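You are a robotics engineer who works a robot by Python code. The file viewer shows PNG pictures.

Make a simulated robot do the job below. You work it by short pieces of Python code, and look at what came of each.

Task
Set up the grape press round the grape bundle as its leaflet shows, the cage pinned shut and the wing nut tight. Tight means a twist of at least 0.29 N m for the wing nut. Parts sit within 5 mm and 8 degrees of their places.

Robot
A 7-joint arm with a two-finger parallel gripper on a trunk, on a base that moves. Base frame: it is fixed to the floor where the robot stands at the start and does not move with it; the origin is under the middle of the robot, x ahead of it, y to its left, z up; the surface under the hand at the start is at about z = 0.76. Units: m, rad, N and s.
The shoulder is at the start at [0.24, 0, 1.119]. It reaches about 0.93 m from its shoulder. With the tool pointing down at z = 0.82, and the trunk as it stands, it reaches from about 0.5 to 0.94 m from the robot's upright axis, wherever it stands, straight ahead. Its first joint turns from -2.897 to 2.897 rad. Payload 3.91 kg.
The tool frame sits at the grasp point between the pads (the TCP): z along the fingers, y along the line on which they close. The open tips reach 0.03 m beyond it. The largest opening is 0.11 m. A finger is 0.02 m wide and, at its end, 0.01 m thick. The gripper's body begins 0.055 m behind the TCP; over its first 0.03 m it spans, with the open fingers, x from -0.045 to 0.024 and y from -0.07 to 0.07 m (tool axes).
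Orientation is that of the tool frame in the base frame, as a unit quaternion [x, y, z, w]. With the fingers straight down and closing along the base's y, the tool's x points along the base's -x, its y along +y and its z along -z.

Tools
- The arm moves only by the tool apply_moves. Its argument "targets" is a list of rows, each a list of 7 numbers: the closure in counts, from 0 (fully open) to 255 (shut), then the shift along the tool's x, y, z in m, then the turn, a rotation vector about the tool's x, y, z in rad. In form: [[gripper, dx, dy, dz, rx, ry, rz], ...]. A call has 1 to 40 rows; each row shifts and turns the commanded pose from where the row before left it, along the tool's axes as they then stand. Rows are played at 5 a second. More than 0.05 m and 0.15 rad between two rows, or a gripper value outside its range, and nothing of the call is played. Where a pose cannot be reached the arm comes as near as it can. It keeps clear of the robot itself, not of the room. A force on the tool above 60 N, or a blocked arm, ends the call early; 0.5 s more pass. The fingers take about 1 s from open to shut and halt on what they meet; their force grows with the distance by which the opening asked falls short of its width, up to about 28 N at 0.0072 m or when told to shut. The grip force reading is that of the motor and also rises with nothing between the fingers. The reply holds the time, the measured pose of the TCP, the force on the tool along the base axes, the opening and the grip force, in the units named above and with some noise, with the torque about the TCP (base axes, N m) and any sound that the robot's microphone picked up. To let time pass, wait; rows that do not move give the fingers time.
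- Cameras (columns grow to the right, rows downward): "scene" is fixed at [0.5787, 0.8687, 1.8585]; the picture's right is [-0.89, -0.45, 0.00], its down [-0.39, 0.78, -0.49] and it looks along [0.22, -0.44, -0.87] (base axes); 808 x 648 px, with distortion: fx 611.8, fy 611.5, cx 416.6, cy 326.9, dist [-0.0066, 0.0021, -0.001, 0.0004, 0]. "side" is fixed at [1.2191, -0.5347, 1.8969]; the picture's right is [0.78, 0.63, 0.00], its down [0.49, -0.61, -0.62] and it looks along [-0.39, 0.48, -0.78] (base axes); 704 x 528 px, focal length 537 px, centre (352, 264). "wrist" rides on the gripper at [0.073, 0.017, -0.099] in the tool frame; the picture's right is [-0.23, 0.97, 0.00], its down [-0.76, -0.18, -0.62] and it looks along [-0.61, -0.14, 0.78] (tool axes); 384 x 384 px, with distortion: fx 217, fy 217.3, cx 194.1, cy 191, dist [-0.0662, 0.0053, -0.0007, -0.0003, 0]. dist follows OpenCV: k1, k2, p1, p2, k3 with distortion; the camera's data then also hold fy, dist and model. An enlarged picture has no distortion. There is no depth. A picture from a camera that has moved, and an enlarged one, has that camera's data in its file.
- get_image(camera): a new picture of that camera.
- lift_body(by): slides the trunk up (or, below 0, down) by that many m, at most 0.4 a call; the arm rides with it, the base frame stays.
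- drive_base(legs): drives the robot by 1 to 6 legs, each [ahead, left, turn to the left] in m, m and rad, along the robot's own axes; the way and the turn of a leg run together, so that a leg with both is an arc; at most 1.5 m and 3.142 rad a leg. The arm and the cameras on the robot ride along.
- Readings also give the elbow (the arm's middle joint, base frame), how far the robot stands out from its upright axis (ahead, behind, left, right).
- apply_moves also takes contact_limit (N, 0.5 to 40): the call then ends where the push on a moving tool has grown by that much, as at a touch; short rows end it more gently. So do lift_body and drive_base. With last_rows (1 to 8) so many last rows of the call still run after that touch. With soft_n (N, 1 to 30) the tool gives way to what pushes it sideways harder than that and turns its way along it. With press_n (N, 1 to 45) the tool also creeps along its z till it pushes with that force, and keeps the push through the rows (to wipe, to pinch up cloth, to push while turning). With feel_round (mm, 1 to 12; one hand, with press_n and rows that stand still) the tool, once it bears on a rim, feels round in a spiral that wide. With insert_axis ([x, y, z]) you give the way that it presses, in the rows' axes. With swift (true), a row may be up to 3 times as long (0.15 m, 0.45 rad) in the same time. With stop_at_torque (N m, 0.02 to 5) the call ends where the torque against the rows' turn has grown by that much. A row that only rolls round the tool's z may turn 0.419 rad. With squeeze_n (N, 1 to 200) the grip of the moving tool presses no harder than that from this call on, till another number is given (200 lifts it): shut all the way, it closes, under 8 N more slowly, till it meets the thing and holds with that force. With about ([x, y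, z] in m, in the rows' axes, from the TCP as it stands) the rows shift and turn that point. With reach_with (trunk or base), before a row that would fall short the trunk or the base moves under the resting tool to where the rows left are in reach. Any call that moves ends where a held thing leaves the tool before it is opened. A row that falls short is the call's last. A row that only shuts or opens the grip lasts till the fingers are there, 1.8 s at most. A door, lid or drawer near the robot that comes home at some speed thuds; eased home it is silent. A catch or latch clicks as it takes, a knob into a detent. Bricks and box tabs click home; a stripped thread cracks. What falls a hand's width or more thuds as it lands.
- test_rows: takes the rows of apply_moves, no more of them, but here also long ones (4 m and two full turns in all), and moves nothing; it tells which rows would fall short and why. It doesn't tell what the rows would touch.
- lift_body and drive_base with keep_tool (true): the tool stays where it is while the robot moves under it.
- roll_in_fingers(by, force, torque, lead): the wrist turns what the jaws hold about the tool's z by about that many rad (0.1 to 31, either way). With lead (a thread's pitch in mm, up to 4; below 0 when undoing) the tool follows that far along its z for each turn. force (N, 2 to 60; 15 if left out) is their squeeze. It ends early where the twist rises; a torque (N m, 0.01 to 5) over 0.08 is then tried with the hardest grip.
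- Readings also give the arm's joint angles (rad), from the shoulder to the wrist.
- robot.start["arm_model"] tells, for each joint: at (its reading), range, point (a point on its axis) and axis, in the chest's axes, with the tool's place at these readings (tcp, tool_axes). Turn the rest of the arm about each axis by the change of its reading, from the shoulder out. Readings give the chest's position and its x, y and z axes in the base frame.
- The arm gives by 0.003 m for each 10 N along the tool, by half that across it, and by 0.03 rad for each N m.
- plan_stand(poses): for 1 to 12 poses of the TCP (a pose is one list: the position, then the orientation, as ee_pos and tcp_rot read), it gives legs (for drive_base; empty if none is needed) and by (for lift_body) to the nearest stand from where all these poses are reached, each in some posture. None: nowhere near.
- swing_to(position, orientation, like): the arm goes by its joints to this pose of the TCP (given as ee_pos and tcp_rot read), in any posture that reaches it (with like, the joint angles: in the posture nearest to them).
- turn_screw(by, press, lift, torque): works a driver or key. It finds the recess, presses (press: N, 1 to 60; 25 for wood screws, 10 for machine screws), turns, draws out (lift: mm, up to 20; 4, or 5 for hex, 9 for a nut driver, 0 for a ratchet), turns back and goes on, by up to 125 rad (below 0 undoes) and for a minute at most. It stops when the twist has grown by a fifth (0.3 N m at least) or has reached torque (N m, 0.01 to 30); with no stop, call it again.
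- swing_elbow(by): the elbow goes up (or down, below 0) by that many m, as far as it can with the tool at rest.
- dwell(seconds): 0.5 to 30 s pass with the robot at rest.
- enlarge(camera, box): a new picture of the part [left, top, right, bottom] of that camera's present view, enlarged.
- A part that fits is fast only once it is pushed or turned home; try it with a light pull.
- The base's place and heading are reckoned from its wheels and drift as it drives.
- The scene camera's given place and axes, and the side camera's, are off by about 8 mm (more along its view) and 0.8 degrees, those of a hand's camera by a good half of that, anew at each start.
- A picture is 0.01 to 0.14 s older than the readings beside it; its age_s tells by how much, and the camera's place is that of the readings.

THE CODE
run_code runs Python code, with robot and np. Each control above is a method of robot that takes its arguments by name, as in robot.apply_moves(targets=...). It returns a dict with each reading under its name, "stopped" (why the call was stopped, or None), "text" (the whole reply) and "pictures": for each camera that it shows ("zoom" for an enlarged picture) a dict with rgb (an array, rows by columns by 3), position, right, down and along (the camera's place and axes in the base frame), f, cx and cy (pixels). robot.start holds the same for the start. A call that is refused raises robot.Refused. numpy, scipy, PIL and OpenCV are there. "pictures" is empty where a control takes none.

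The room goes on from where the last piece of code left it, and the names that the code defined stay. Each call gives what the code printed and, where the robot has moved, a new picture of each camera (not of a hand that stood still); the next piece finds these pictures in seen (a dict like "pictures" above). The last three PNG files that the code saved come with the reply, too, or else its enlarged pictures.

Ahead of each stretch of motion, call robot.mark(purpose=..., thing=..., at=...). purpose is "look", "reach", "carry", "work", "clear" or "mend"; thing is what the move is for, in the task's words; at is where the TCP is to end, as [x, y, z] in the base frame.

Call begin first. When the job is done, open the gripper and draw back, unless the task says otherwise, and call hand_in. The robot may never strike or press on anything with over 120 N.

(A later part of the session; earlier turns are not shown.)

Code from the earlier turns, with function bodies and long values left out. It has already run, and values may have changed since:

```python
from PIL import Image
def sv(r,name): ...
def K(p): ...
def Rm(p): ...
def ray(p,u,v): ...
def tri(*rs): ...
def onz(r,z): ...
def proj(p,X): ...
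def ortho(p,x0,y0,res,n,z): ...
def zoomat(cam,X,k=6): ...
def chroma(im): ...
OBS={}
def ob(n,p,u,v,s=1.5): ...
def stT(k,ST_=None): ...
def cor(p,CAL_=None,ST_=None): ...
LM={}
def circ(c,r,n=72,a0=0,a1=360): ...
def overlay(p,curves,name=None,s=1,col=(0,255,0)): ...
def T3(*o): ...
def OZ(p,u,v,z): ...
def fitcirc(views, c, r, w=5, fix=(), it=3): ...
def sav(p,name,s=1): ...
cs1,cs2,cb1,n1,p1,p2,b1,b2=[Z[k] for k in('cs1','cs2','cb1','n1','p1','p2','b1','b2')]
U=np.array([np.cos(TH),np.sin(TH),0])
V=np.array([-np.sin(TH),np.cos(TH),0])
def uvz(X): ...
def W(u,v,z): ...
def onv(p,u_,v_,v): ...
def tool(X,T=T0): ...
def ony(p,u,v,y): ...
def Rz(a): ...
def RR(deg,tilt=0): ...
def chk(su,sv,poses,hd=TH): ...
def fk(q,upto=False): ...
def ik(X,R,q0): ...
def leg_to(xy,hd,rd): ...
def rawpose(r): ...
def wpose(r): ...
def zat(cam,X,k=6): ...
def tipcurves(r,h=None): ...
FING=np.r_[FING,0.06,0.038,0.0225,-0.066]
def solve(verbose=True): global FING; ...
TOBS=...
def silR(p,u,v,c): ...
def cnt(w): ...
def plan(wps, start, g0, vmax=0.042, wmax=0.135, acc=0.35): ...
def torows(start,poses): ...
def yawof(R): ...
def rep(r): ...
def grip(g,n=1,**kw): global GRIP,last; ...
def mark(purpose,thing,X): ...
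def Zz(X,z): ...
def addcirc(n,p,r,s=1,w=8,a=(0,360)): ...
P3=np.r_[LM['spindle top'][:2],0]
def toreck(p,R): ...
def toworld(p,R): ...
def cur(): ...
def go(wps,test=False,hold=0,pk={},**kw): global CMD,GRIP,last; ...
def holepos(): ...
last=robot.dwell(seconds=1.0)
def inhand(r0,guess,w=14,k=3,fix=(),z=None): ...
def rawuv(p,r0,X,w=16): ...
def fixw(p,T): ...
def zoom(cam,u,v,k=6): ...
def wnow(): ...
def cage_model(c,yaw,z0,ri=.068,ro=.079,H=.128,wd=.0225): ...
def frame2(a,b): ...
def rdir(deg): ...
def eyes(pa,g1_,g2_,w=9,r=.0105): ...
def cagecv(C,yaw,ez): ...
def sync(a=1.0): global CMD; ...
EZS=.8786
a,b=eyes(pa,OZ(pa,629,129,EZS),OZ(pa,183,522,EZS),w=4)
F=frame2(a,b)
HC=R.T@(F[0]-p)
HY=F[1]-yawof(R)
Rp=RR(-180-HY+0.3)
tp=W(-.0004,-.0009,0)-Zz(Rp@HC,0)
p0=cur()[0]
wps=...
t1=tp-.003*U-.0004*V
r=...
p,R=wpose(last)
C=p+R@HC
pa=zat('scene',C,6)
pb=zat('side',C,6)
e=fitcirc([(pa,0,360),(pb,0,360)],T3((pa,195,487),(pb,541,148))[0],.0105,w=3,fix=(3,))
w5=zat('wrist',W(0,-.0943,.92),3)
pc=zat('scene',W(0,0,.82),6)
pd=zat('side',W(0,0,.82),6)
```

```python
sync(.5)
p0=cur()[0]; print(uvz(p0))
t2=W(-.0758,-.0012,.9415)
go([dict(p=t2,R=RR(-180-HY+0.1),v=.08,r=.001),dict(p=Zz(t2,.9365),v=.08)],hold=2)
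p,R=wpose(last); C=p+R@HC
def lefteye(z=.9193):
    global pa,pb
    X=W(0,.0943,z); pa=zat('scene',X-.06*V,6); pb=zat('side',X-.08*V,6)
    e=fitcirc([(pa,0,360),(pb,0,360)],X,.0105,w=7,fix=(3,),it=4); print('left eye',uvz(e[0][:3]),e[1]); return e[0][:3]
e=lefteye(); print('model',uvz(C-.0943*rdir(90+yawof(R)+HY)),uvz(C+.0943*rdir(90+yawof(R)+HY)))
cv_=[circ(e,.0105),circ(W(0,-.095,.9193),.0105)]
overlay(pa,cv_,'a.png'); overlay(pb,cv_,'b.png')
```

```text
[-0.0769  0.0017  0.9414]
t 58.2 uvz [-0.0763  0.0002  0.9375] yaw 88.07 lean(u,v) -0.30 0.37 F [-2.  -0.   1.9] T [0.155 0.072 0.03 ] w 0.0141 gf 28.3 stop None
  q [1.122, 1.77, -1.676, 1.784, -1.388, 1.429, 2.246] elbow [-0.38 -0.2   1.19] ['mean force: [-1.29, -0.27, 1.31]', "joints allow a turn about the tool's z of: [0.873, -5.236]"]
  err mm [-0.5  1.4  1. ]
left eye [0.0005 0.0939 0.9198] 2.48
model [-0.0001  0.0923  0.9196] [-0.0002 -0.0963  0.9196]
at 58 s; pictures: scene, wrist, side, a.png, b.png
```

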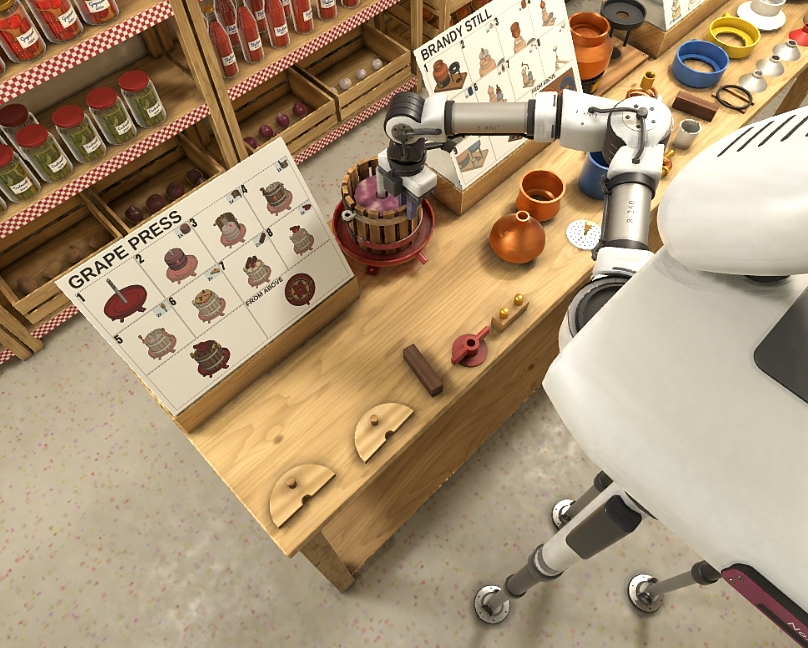

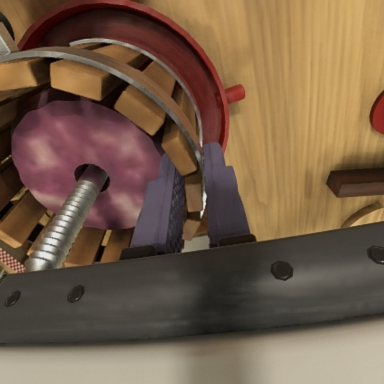

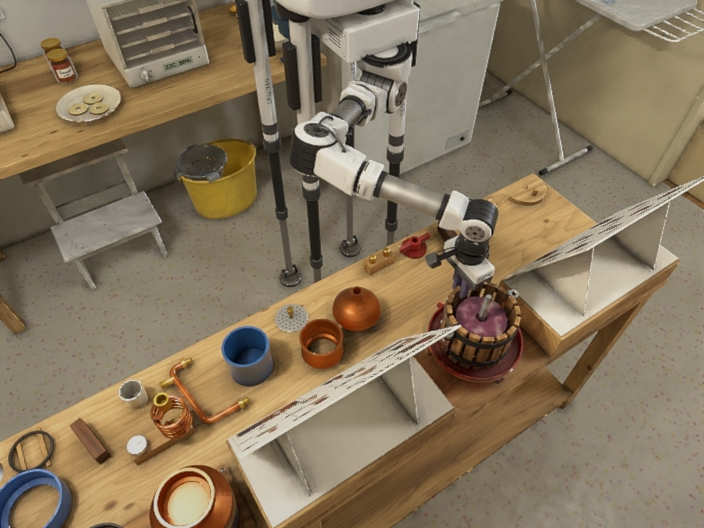

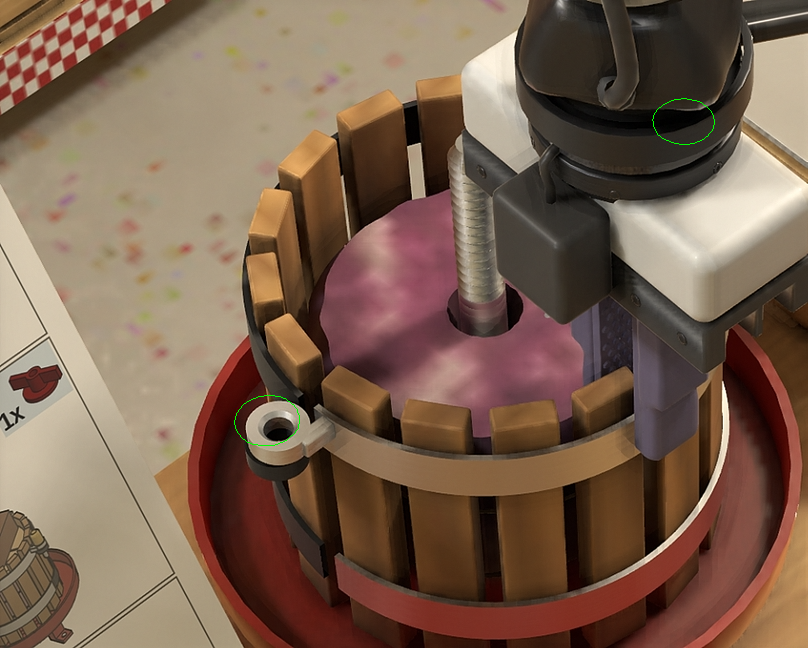

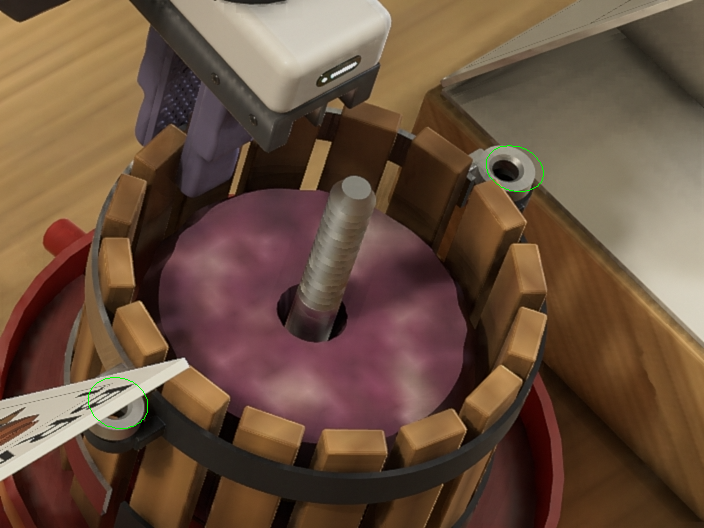

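```python
def crop(p,X,curves,half=55,s=5):
    im=overlay(p,curves,None,s); u,v=proj(cor(p),X)[0]*s; return im.crop((int(u-half*s),int(v-half*s),int(u+half*s),int(v+half*s)))
def row(ims,name):
    o=Image.new('RGB',(sum(i.width for i in ims),max(i.height for i in ims))); x=0
    for i in ims: o.paste(i,(x,0)); x+=i.width
    o.save(name)
e=fitcirc([(pa,0,360),(pb,0,360)],T3((pa,277,427),(pb,507,168))[0],.0105,w=3,fix=(3,)); print(uvz(e[0][:3]),e[1]); eL=e[0][:3]
eR=Zz(eL-.1886*V,eL[2]); e=fitcirc([(pb,-110,30)],eR,.0105,w=4,fix=(2,3)); print(uvz(e[0][:3]),e[1]); eR=e[0][:3]
dL=W(-.0008,.0931,.9102); dR=W(.0001,-.0951,.9102)
cv_=[circ(eL,.0105),circ(eR,.0105)]+[circ(d-[0,0,h],.0105,a0=a0,a1=a1) for d,a0,a1 in((dL,30,210),(dR,-160,20)) for h in(0,.006)]
row([crop(pa,eL-[0,0,.005],cv_,50),crop(pb,eL-[0,0,.005],cv_,50),crop(pb,eR-[0,0,.005],cv_,50)],'a.png')
```

```text
[-0.0024  0.0922  0.9182] 0.42
[-0.0007 -0.0959  0.9182] 0.21
at 58 s; pictures: a.png
```

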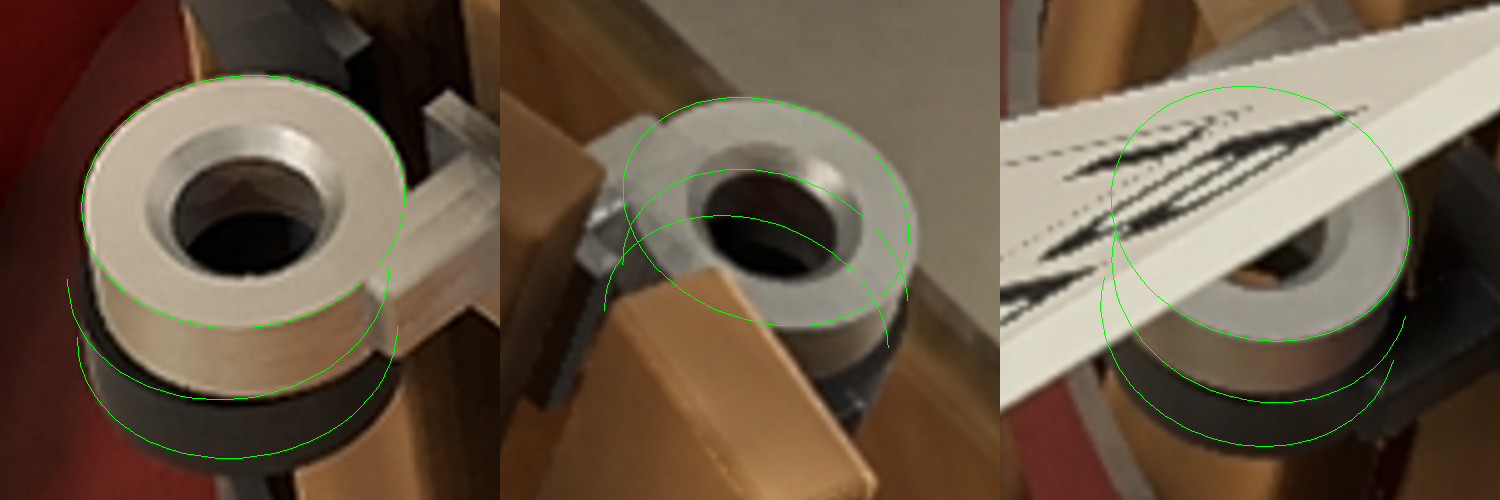

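```python
pa=zat('scene',W(-.331,-.04,.80),6); pb=zat('side',W(-.331,-.04,.80),6)
PN=[T3((b1,690,520),(b2,164,106))[0],T3((b1,777,441),(b2,82,149))[0]]
HZ=T3((b1,615,556),(b2,214,136))[0][2]; print(HZ)
for i,X in enumerate(PN):
    x,e=fitcirc([(pa,30,210),(pb,-150,30)],Zz(X,HZ),.0085,w=4,fix=(2,)); print(uvz(X),uvz(x[:3]),x[3],e); PN[i]=x[:3]
cv_=[circ(X+[0,0,h],.0085) for X in PN for h in(0,.016)]+[X[None]+[0,0,.02] for X in PN]
row([crop(pa,PN[0]+[0,0,.008],cv_,50,4),crop(pb,PN[0]+[0,0,.008],cv_,50,4),crop(pa,PN[1]+[0,0,.008],cv_,50,4),crop(pb,PN[1]+[0,0,.008],cv_,50,4)],'a.png')
```

```text
0.795701782368957
[-0.3302 -0.0199  0.8142] [-0.3309 -0.0197  0.7957] 0.009120604760533892 0.25
[-0.3298 -0.0639  0.8136] [-0.3307 -0.0637  0.7957] 0.009144380102836325 0.24
at 58 s; pictures: a.png
```

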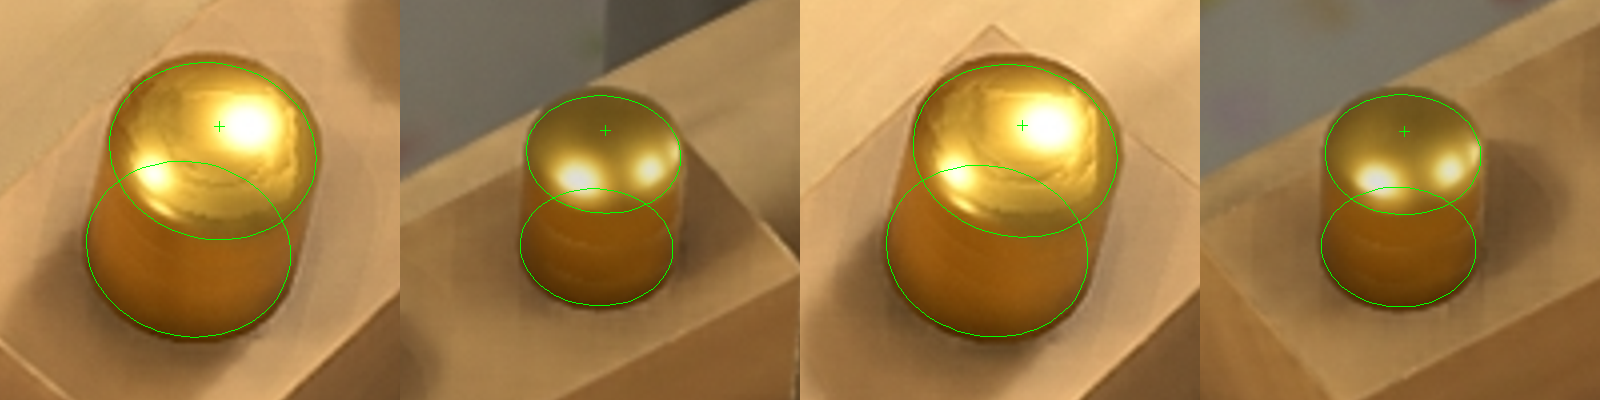

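```python
mark('clear','silver cage half',W(-.076,0,1.0))
grip(cnt(.036))
CMD=None; sync()
G1=Zz(PN[0],.8270); p0=cur()[0]
wps=[dict(p=Zz(p0,1.0),r=.03),dict(p=W(-.22,-.015,.99),r=.07),dict(p=Zz(G1,.90),R=RR(90),r=.04),dict(p=G1,v=.5)]
rows=go(wps,test=True)
```

```text
t 59.4 uvz [-0.0763  0.0005  0.9377] yaw 88.07 lean(u,v) -0.46 0.34 F [-0.3 -0.2 -0.6] T [0.006 0.013 0.01 ] w 0.036 gf 0.1 stop None
  q [1.122, 1.772, -1.676, 1.785, -1.389, 1.429, 2.248] elbow [-0.38 -0.2   1.19] ['mean force: [0.26, 0.03, -1.1]', "joints allow a turn about the tool's z of: [0.873, -5.236]"]
14 every row is in reach
at 59 s; pictures: scene, wrist, side
```

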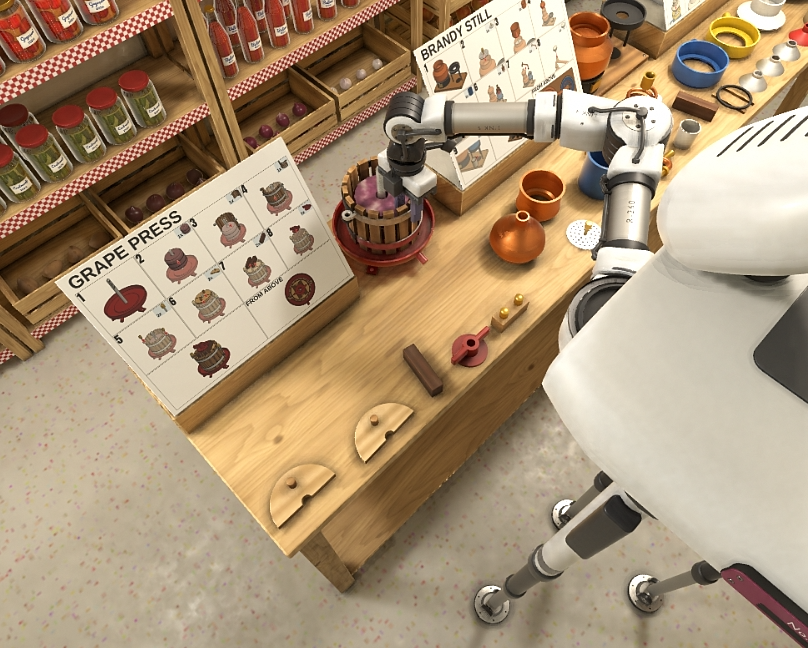

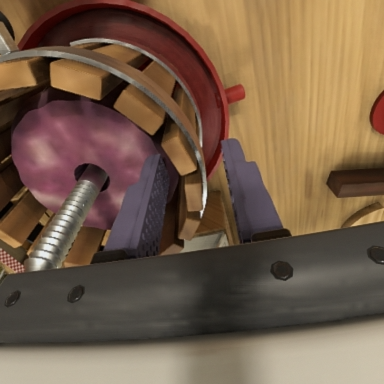

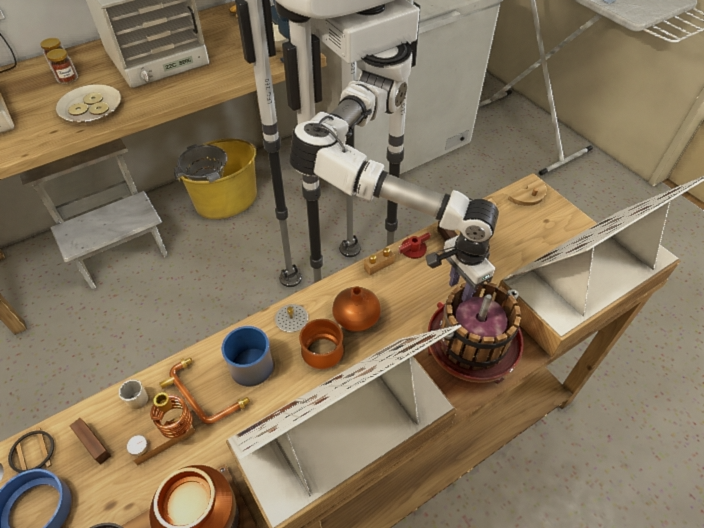

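```python
mark('reach','pin',G1)
go(wps,hold=1)
pa=zat('scene',W(0,0,.92),6); pb=zat('side',W(0,0,.92),6)
e=fitcirc([(pa,0,360),(pb,0,360)],eL,.0105,w=3,fix=(3,)); print(uvz(e[0][:3]),e[1]); eL=e[0][:3]
e=fitcirc([(pa,0,360),(pb,-110,30)],eR,.0105,w=4,fix=(3,)); print(uvz(e[0][:3]),e[1]); eR=e[0][:3]
cv_=[circ(eL,.0105),circ(eR,.0105),circ(eL-[0,0,.016],.0105,a0=30,a1=210),circ(eR-[0,0,.016],.0105,a0=30,a1=210)]
row([crop(pa,eL-[0,0,.005],cv_,50,4),crop(pb,eL-[0,0,.005],cv_,50,4),crop(pa,eR-[0,0,.005],cv_,50,4),crop(pb,eR-[0,0,.005],cv_,50,4)],'a.png')
wc=zat('wrist',PN[0]+[0,0,.01],2); overlay(wc,[circ(PN[0]+[0,0,h],.009) for h in(0,.017)]+tipcurves(last),'b.png',2)
```

```text
t 62.6 uvz [-0.3306 -0.023   0.8247] yaw 89.72 lean(u,v) 0.12 -0.23 F [ 1.2 -0.8  0.8] T [0.019 0.006 0.01 ] w 0.036 gf 0.1 stop None
  q [1.723, 1.691, -1.943, 2.52, -1.812, 1.26, 2.396] elbow [-0.59 -0.26  1.15] ["joints allow a turn about the tool's z of: [0.698, -3.142]"]
  err mm [ 0.3 -3.3 -2.3]
[-0.0024  0.0921  0.9183] 0.48
[-0.0011 -0.0964  0.9179] 0.52
at 63 s; pictures: scene, wrist, side, a.png, b.png
```

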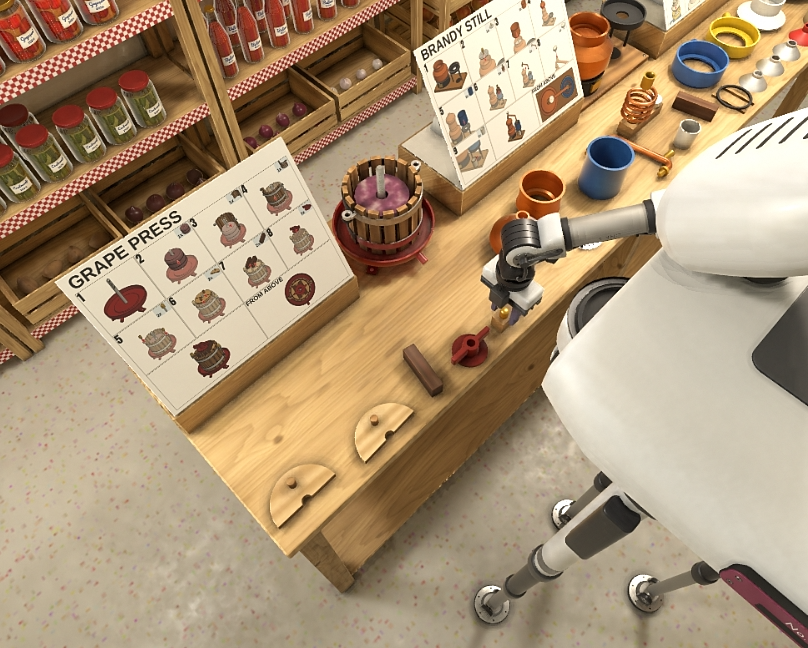

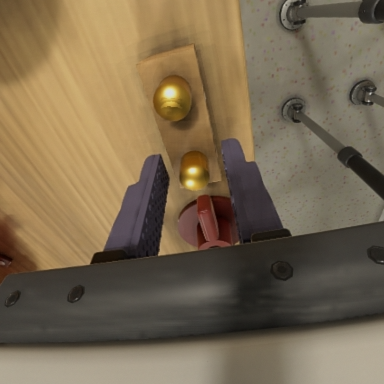

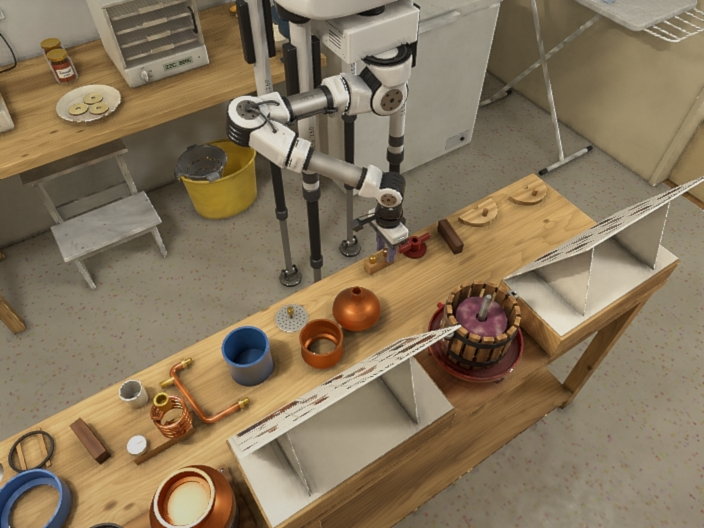

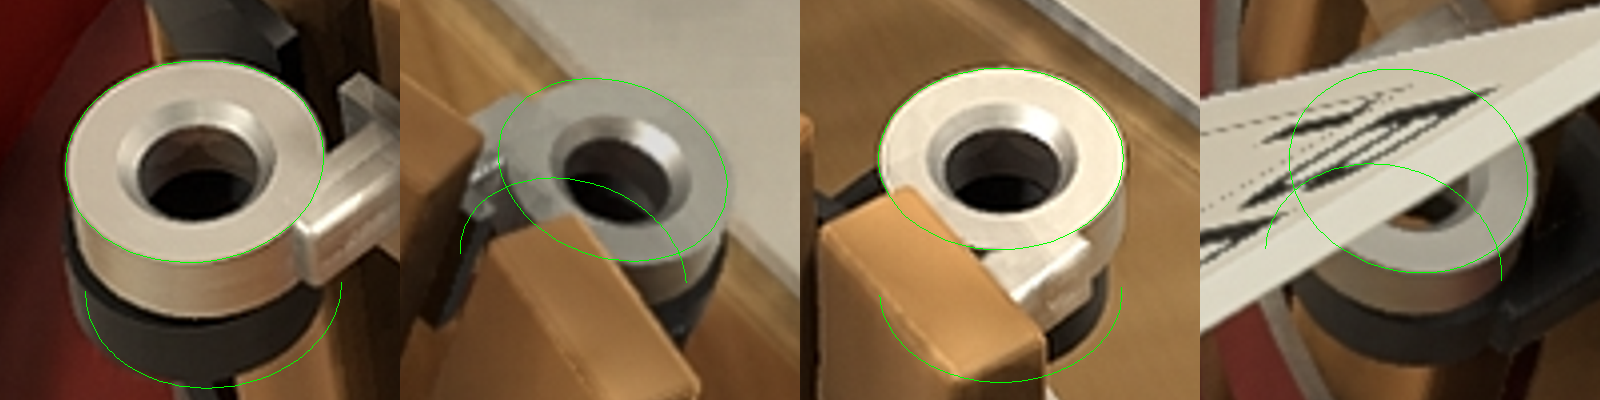

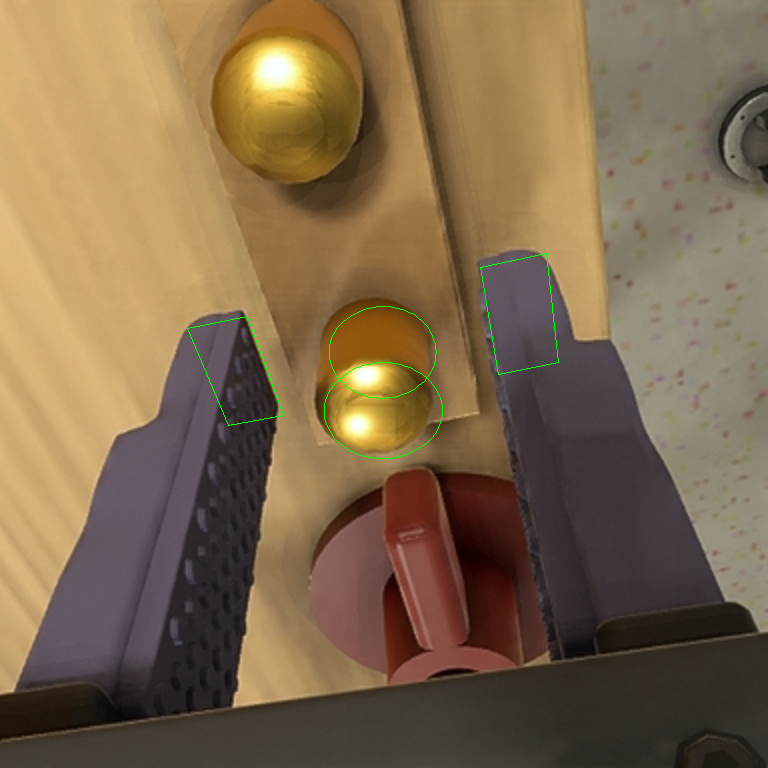

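```python
print(uvz(cur()[0]))
tg=W(-.3296,-.0203,.8275)
CMD=(CMD[0]+0.7*(rawpose(last)[0]-CMD[0]),CMD[1])
go([dict(p=tg,R=RR(90),g=cnt(.026),v=.1)])
grip(255)
p,R=wpose(last); wP=zat('wrist',PN[0]+[0,0,.01],4)
x,e=fitcirc([(wP,170,350)],PN[0],.0091,w=22,fix=(2,3),it=4); print(uvz(x[:3]),e,'in tool',R.T@(x[:3]-p))
overlay(wP,[circ(x[:3]+[0,0,h],.0091) for h in(0,.017)]+tipcurves(last),'b.png',2)
```

```text
[-0.3309 -0.0197  0.827 ]
t 63.4 uvz [-0.3278 -0.0196  0.8266] yaw 89.95 lean(u,v) 0.12 -0.23 F [ 0.1 -0.2  0.2] T [0.009 0.003 0.01 ] w 0.026 gf 0.0 stop None
  q [1.716, 1.691, -1.936, 2.52, -1.805, 1.264, 2.396] elbow [-0.58 -0.25  1.15] ["joints allow a turn about the tool's z of: [0.698, -3.316]"]
  err mm [ 1.8  0.7 -0.9]
t 64.2 uvz [-0.3284 -0.0195  0.8267] yaw 89.95 lean(u,v) -0.04 -0.25 F [-1.6  0.4 -0.4] T [0.035 0.054 0.01 ] w 0.0162 gf 27.2 stop None
  q [1.716, 1.693, -1.936, 2.522, -1.803, 1.264, 2.396] elbow [-0.59 -0.25  1.15] ['mean force: [-0.89, 0.37, -0.55]', "joints allow a turn about the tool's z of: [0.698, -3.316]"]
[-0.3278 -0.0194  0.7957] 0.3 in tool [-0.0002 -0.0006  0.031 ]
at 64 s; pictures: scene, wrist, side, b.png
```

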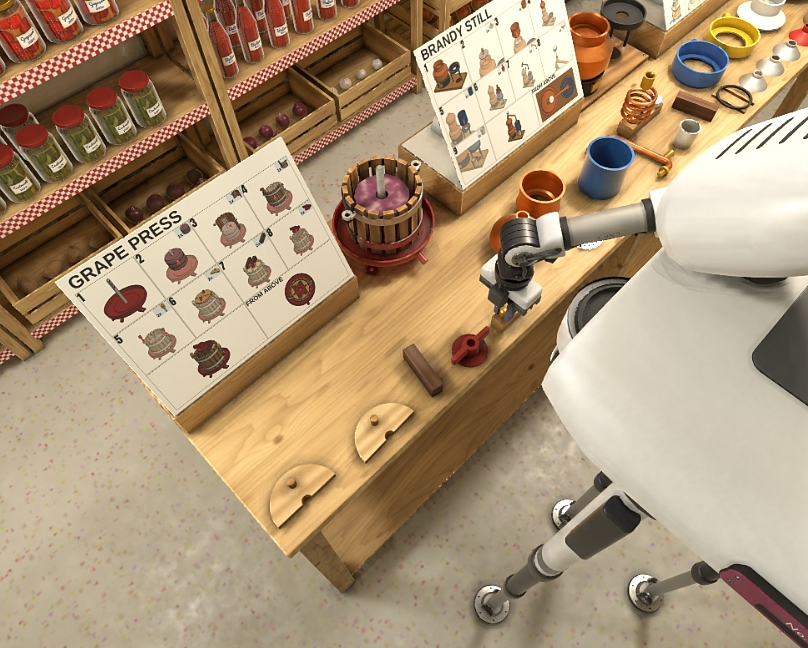

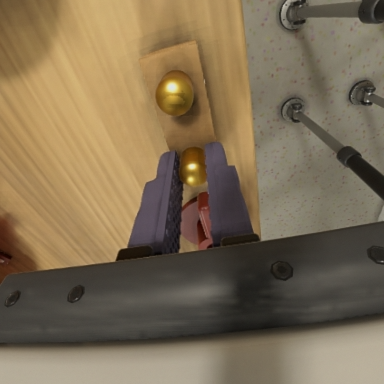

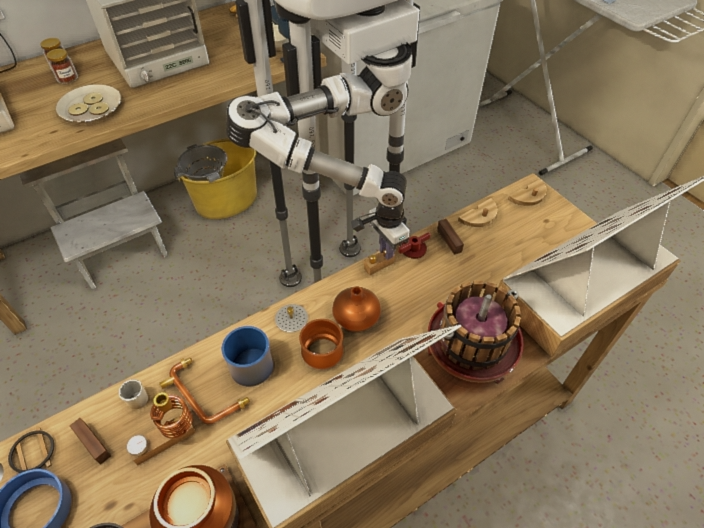

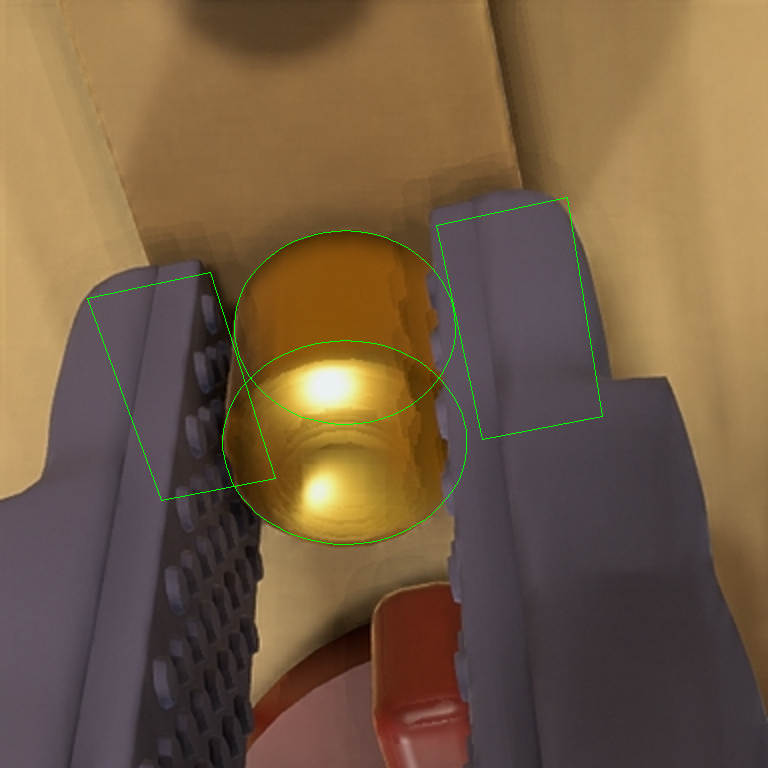

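```python
HP=np.array([0,-.0004,.031]); sync(.5); p0=cur()[0]
h=Zz(eL,.988)
wps=[dict(p=Zz(p0,.895),v=.5,r=.025),dict(p=W(-.16,.085,1.015),r=.08),dict(p=Zz(h,1.012),r=.02),dict(p=h,R=RR(90),v=.5)]
mark('carry','pin',Zz(eL,.949))
go(wps,hold=1)
def pinview():
    global pa,pb,wP
    p,R=wpose(last); X=p+R@HP
    pa=zat('scene',X,6); pb=zat('side',X,6); wP=zat('wrist',X-[0,0,.02],3)
    return p,R,X
p,R,X=pinview()
cv_=[circ(eL,.0105),circ(X,.0091),circ(X-[0,0,.028],.004)]
row([crop(pa,X-[0,0,.015],cv_,90,3),crop(pb,X-[0,0,.015],cv_,90,3)],'a.png'); overlay(wP,cv_,'b.png',2)
```

```text
t 67.6 uvz [-0.0016  0.0917  0.9878] yaw 89.95 lean(u,v) 0.12 -0.23 F [ 0.3  0.2 -1.3] T [0. 0. 0.] w 0.0162 gf 27.5 stop None
  q [0.81, 1.815, -1.642, 1.524, -1.326, 1.513, 2.274] elbow [-0.3  -0.12  1.2 ] ["joints allow a turn about the tool's z of: [0.873, -5.236]"]
  err mm [ 0.7 -0.4 -0.2]
at 68 s; pictures: scene, wrist, side, a.png, b.png
```

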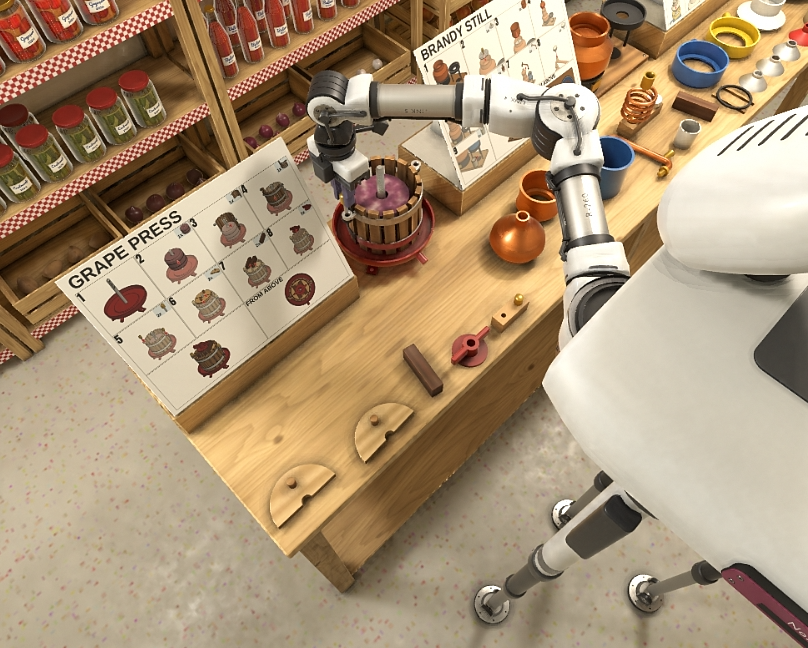

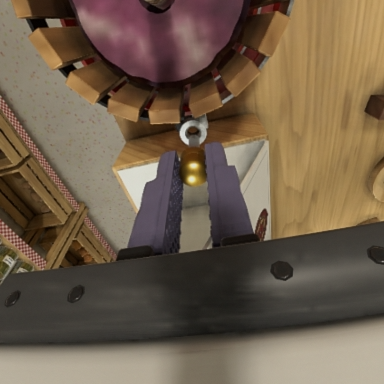

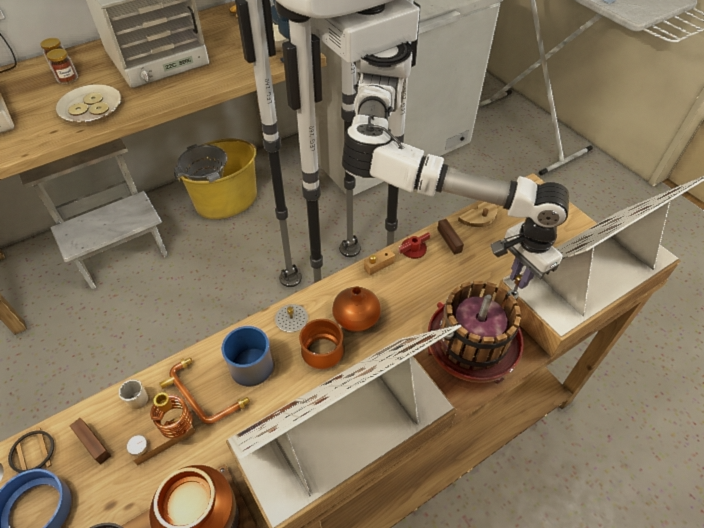

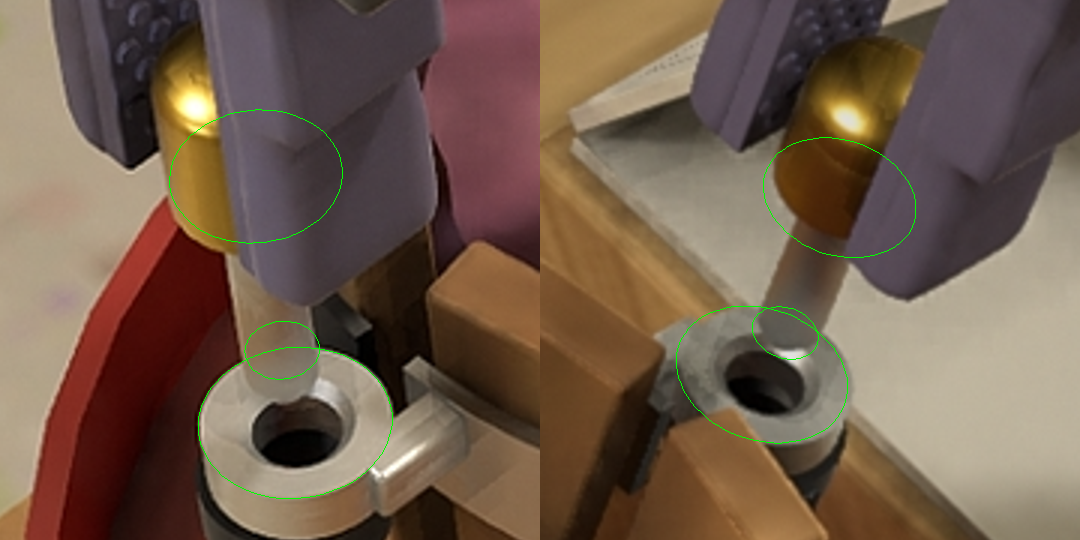

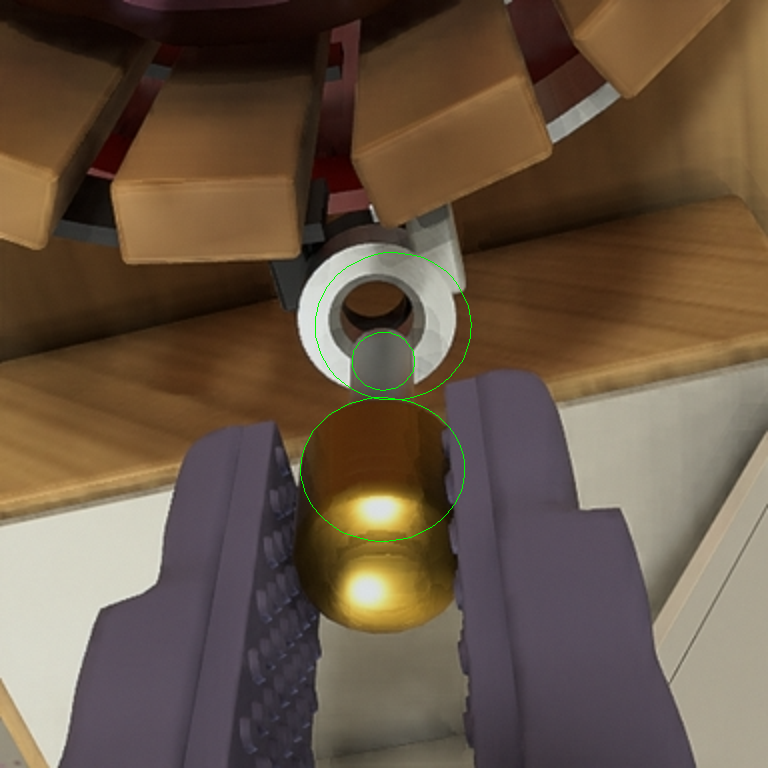

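```python
t=cur()[0]+.0002*U-.0012*V
go([dict(p=Zz(t,.982),r=.002),dict(p=Zz(t,.9485))],contact_limit=6)
p,R,X=pinview()
cv_=[circ(eL,.0105),circ(X,.0091)]
row([crop(pa,X-[0,0,.01],cv_,90,3),crop(pb,X-[0,0,.01],cv_,90,3)],'a.png'); overlay(wP,cv_,'b.png',2)
```

```text
t 69.5 uvz [-0.0012  0.0915  0.9504] yaw 89.79 lean(u,v) 0.41 -0.02 F [1.1 1.4 2.2] T [ 0.088 -0.013 -0.02 ] w 0.0162 gf 28.1 stop None
  q [0.813, 1.768, -1.688, 1.545, -1.372, 1.457, 2.285] elbow [-0.3  -0.12  1.19] ["joints allow a turn about the tool's z of: [0.698, -5.236]"]
  err mm [1.  0.6 1.9]
at 70 s; pictures: scene, wrist, side, a.png, b.png
```

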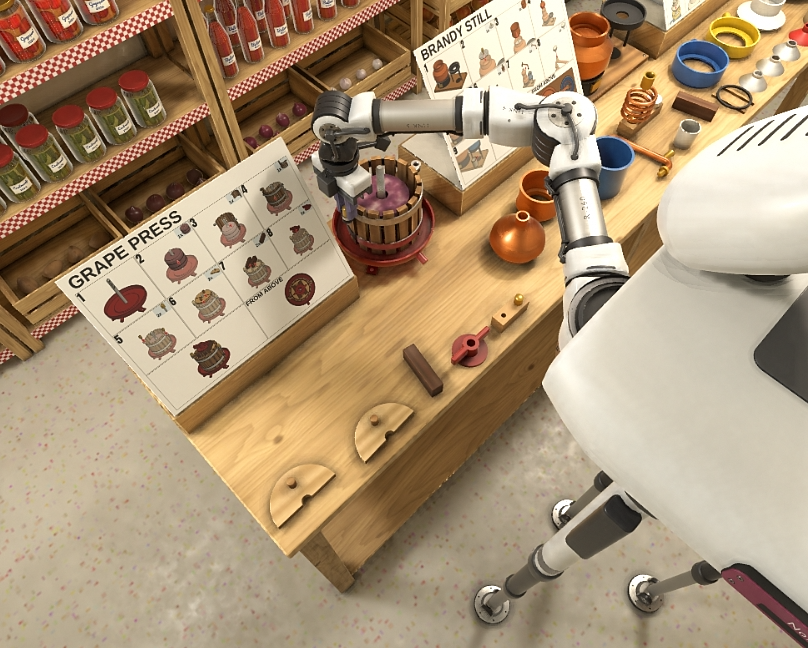

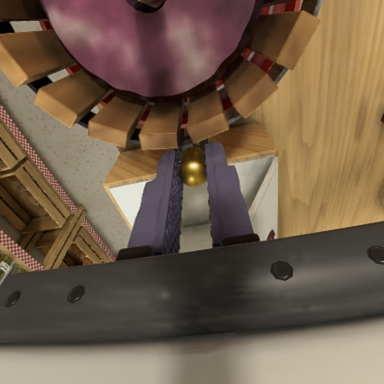

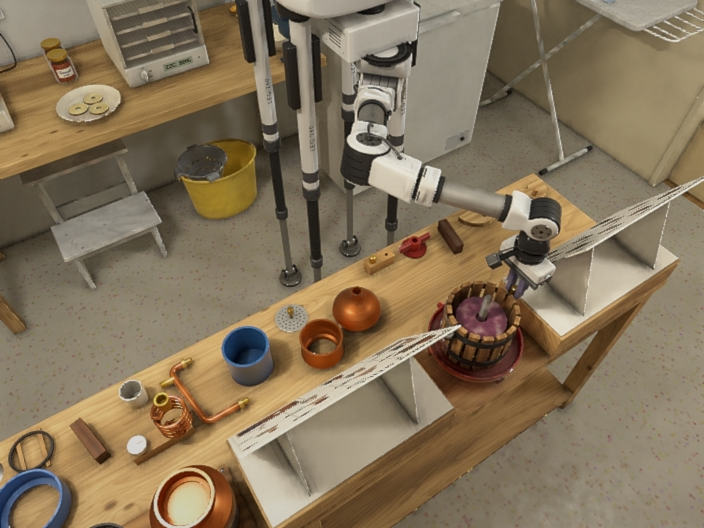

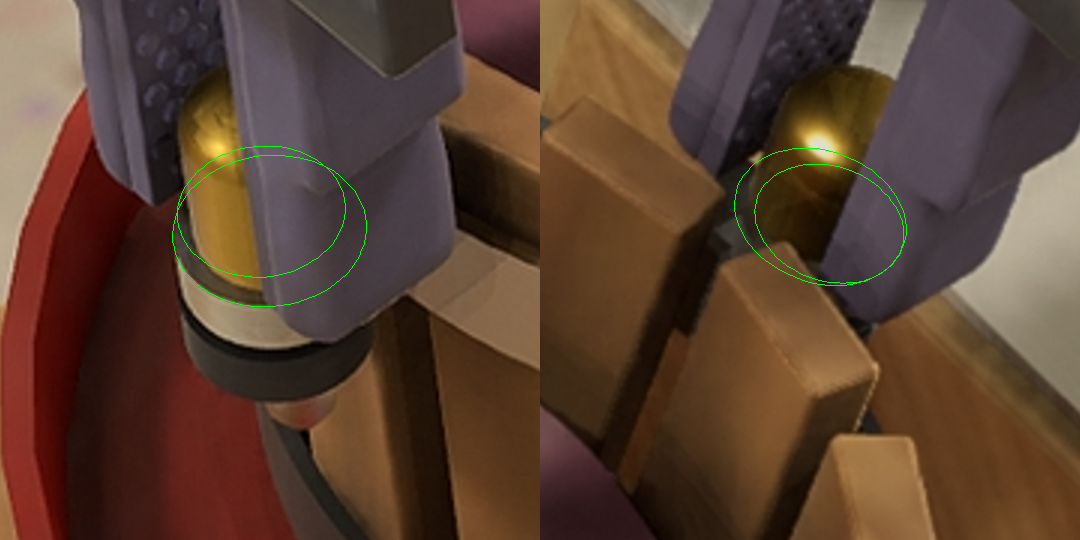

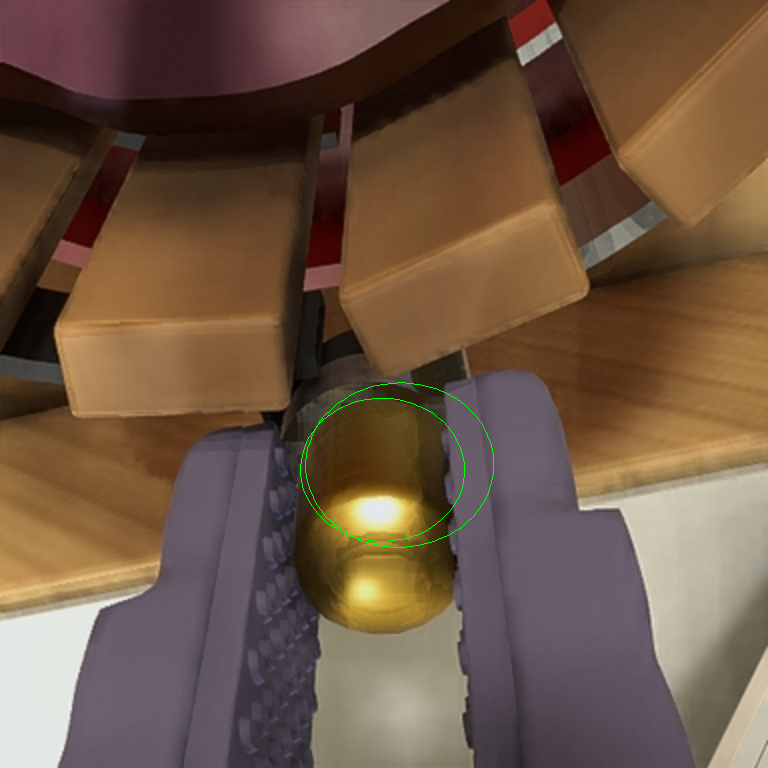

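```python
pa=zat('scene',PN[1],6); pb=zat('side',PN[1],6)
x,e=fitcirc([(pa,30,210),(pb,-150,30)],PN[1],.0091,w=6,fix=(2,3)); print(uvz(PN[1]),uvz(x[:3]),e); PN[1]=x[:3]
mark('clear','pin',Zz(eL,1.0))
grip(cnt(.032))
CMD=None; sync()
G2=Zz(PN[1]+.0008*U,.8285); p0=cur()[0]
wps=[dict(p=Zz(p0,1.005),r=.025),dict(p=W(-.12,.07,1.0),R=RR(100),r=.06),dict(p=Zz(G2,.90),R=RR(180),g=cnt(.036),r=.04),dict(p=G2,v=.5)]
rows=go(wps,test=True)
mark('reach','pin',G2)
go(wps,hold=1)
p,R=wpose(last); wP=zat('wrist',PN[1]+[0,0,.01],4)
x,e=fitcirc([(wP,-110,70)],PN[1],.0091,w=22,fix=(2,3),it=4); print(uvz(x[:3]),e,'in tool',R.T@(x[:3]-p))
overlay(wP,[circ(x[:3]+[0,0,h],.0091) for h in(0,.017)]+tipcurves(last),'b.png',2)
```

```text
[-0.3307 -0.0637  0.7957] [-0.3307 -0.0637  0.7957] 0.25
t 70.3 uvz [-0.0013  0.0912  0.9502] yaw 89.79 lean(u,v) 0.41 -0.02 F [-0.3  0.1  0. ] T [-0.016 -0.016  0.03 ] w 0.0326 gf 0.1 stop None
  q [0.813, 1.768, -1.688, 1.545, -1.372, 1.457, 2.285] elbow [-0.3  -0.12  1.19] ['mean force: [0.34, 0.27, 0.45]', "joints allow a turn about the tool's z of: [0.698, -5.236]"]
19 every row is in reach
t 74.7 uvz [-0.3314 -0.0651  0.8294] yaw -179.70 lean(u,v) -0.17 0.32 F [ 0.2 -0.2  0.2] T [0.006 0.013 0.02 ] w 0.0356 gf 0.1 stop None
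  q [1.868, 1.576, -1.878, 2.452, -1.801, 1.374, 0.606] elbow [-0.64 -0.24  1.11] ["joints allow a turn about the tool's z of: [2.618, -3.665]"]
  err mm [-1.5 -1.4  0.9]
[-0.3277 -0.0621  0.7957] 0.41 in tool [ 0.0038 -0.0028  0.0337]
at 75 s; pictures: scene, wrist, side, b.png
```

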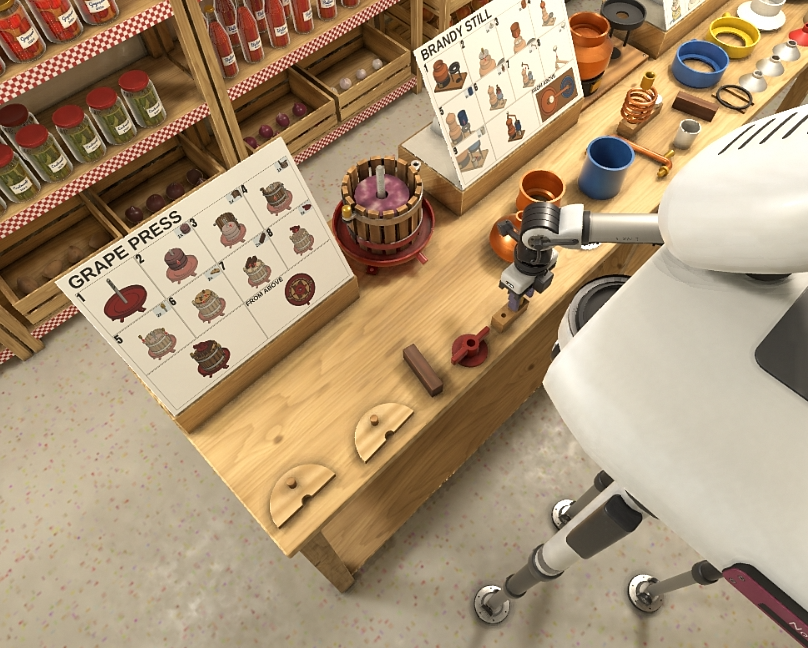

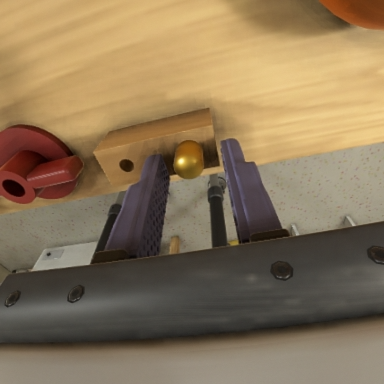

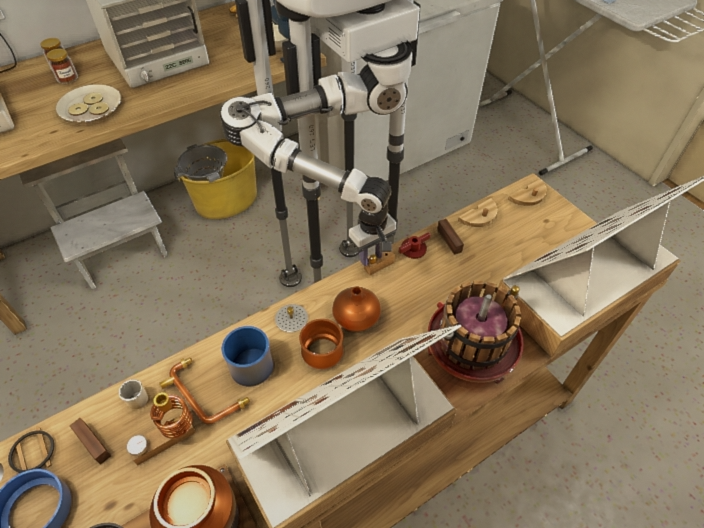

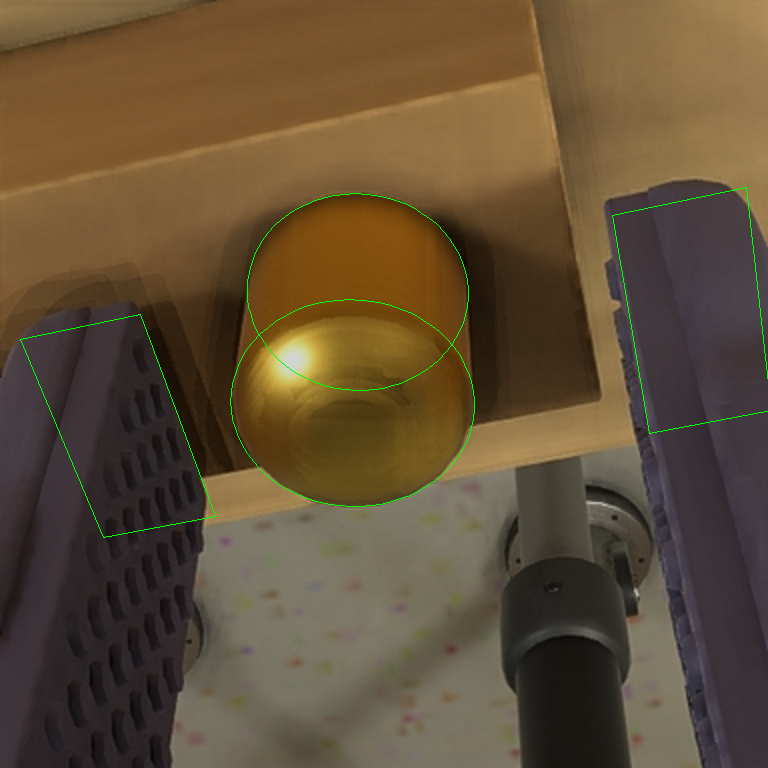

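```python
WOBS=[]  # (wrist pic, world point, u, v, sigma)
for n in OBS:
    for p_,u,v,s in OBS[n]:
        if p_['cam']=='wrist' and s<5: WOBS.append((p_,LM[n].copy(),u,v,np.hypot(s,p_['f']*.002)))
WOBS.append((wP,PN[1].copy(),*proj(cor(wP),x[:3])[0],3))
T3_=rawpose(last)
TOBS+=[(wP,606,200,4,(1,1),last['gripper_width']/2,T3_),(wP,134,302,4,(1,-1),last['gripper_width']/2,T3_),(wP,208,503,5,(-1,-1),last['gripper_width']/2,T3_)]
ga=zat('scene',wpose(last)[0]+[0,0,.03],6); gb=zat('side',wpose(last)[0]+[0,0,.03],6)
def screws(r):
    p,R=wpose(r); return [np.array([p+R@[sx*FING[5],sy*FING[k],FING[6]]]) for sx in(1,-1) for sy in(1,-1) for k in(3,4)]
overlay(ga,screws(last)+tipcurves(last),'a.png'); overlay(gb,screws(last)+tipcurves(last),'b.png')
```

```text
at 75 s; pictures: a.png, b.png
```

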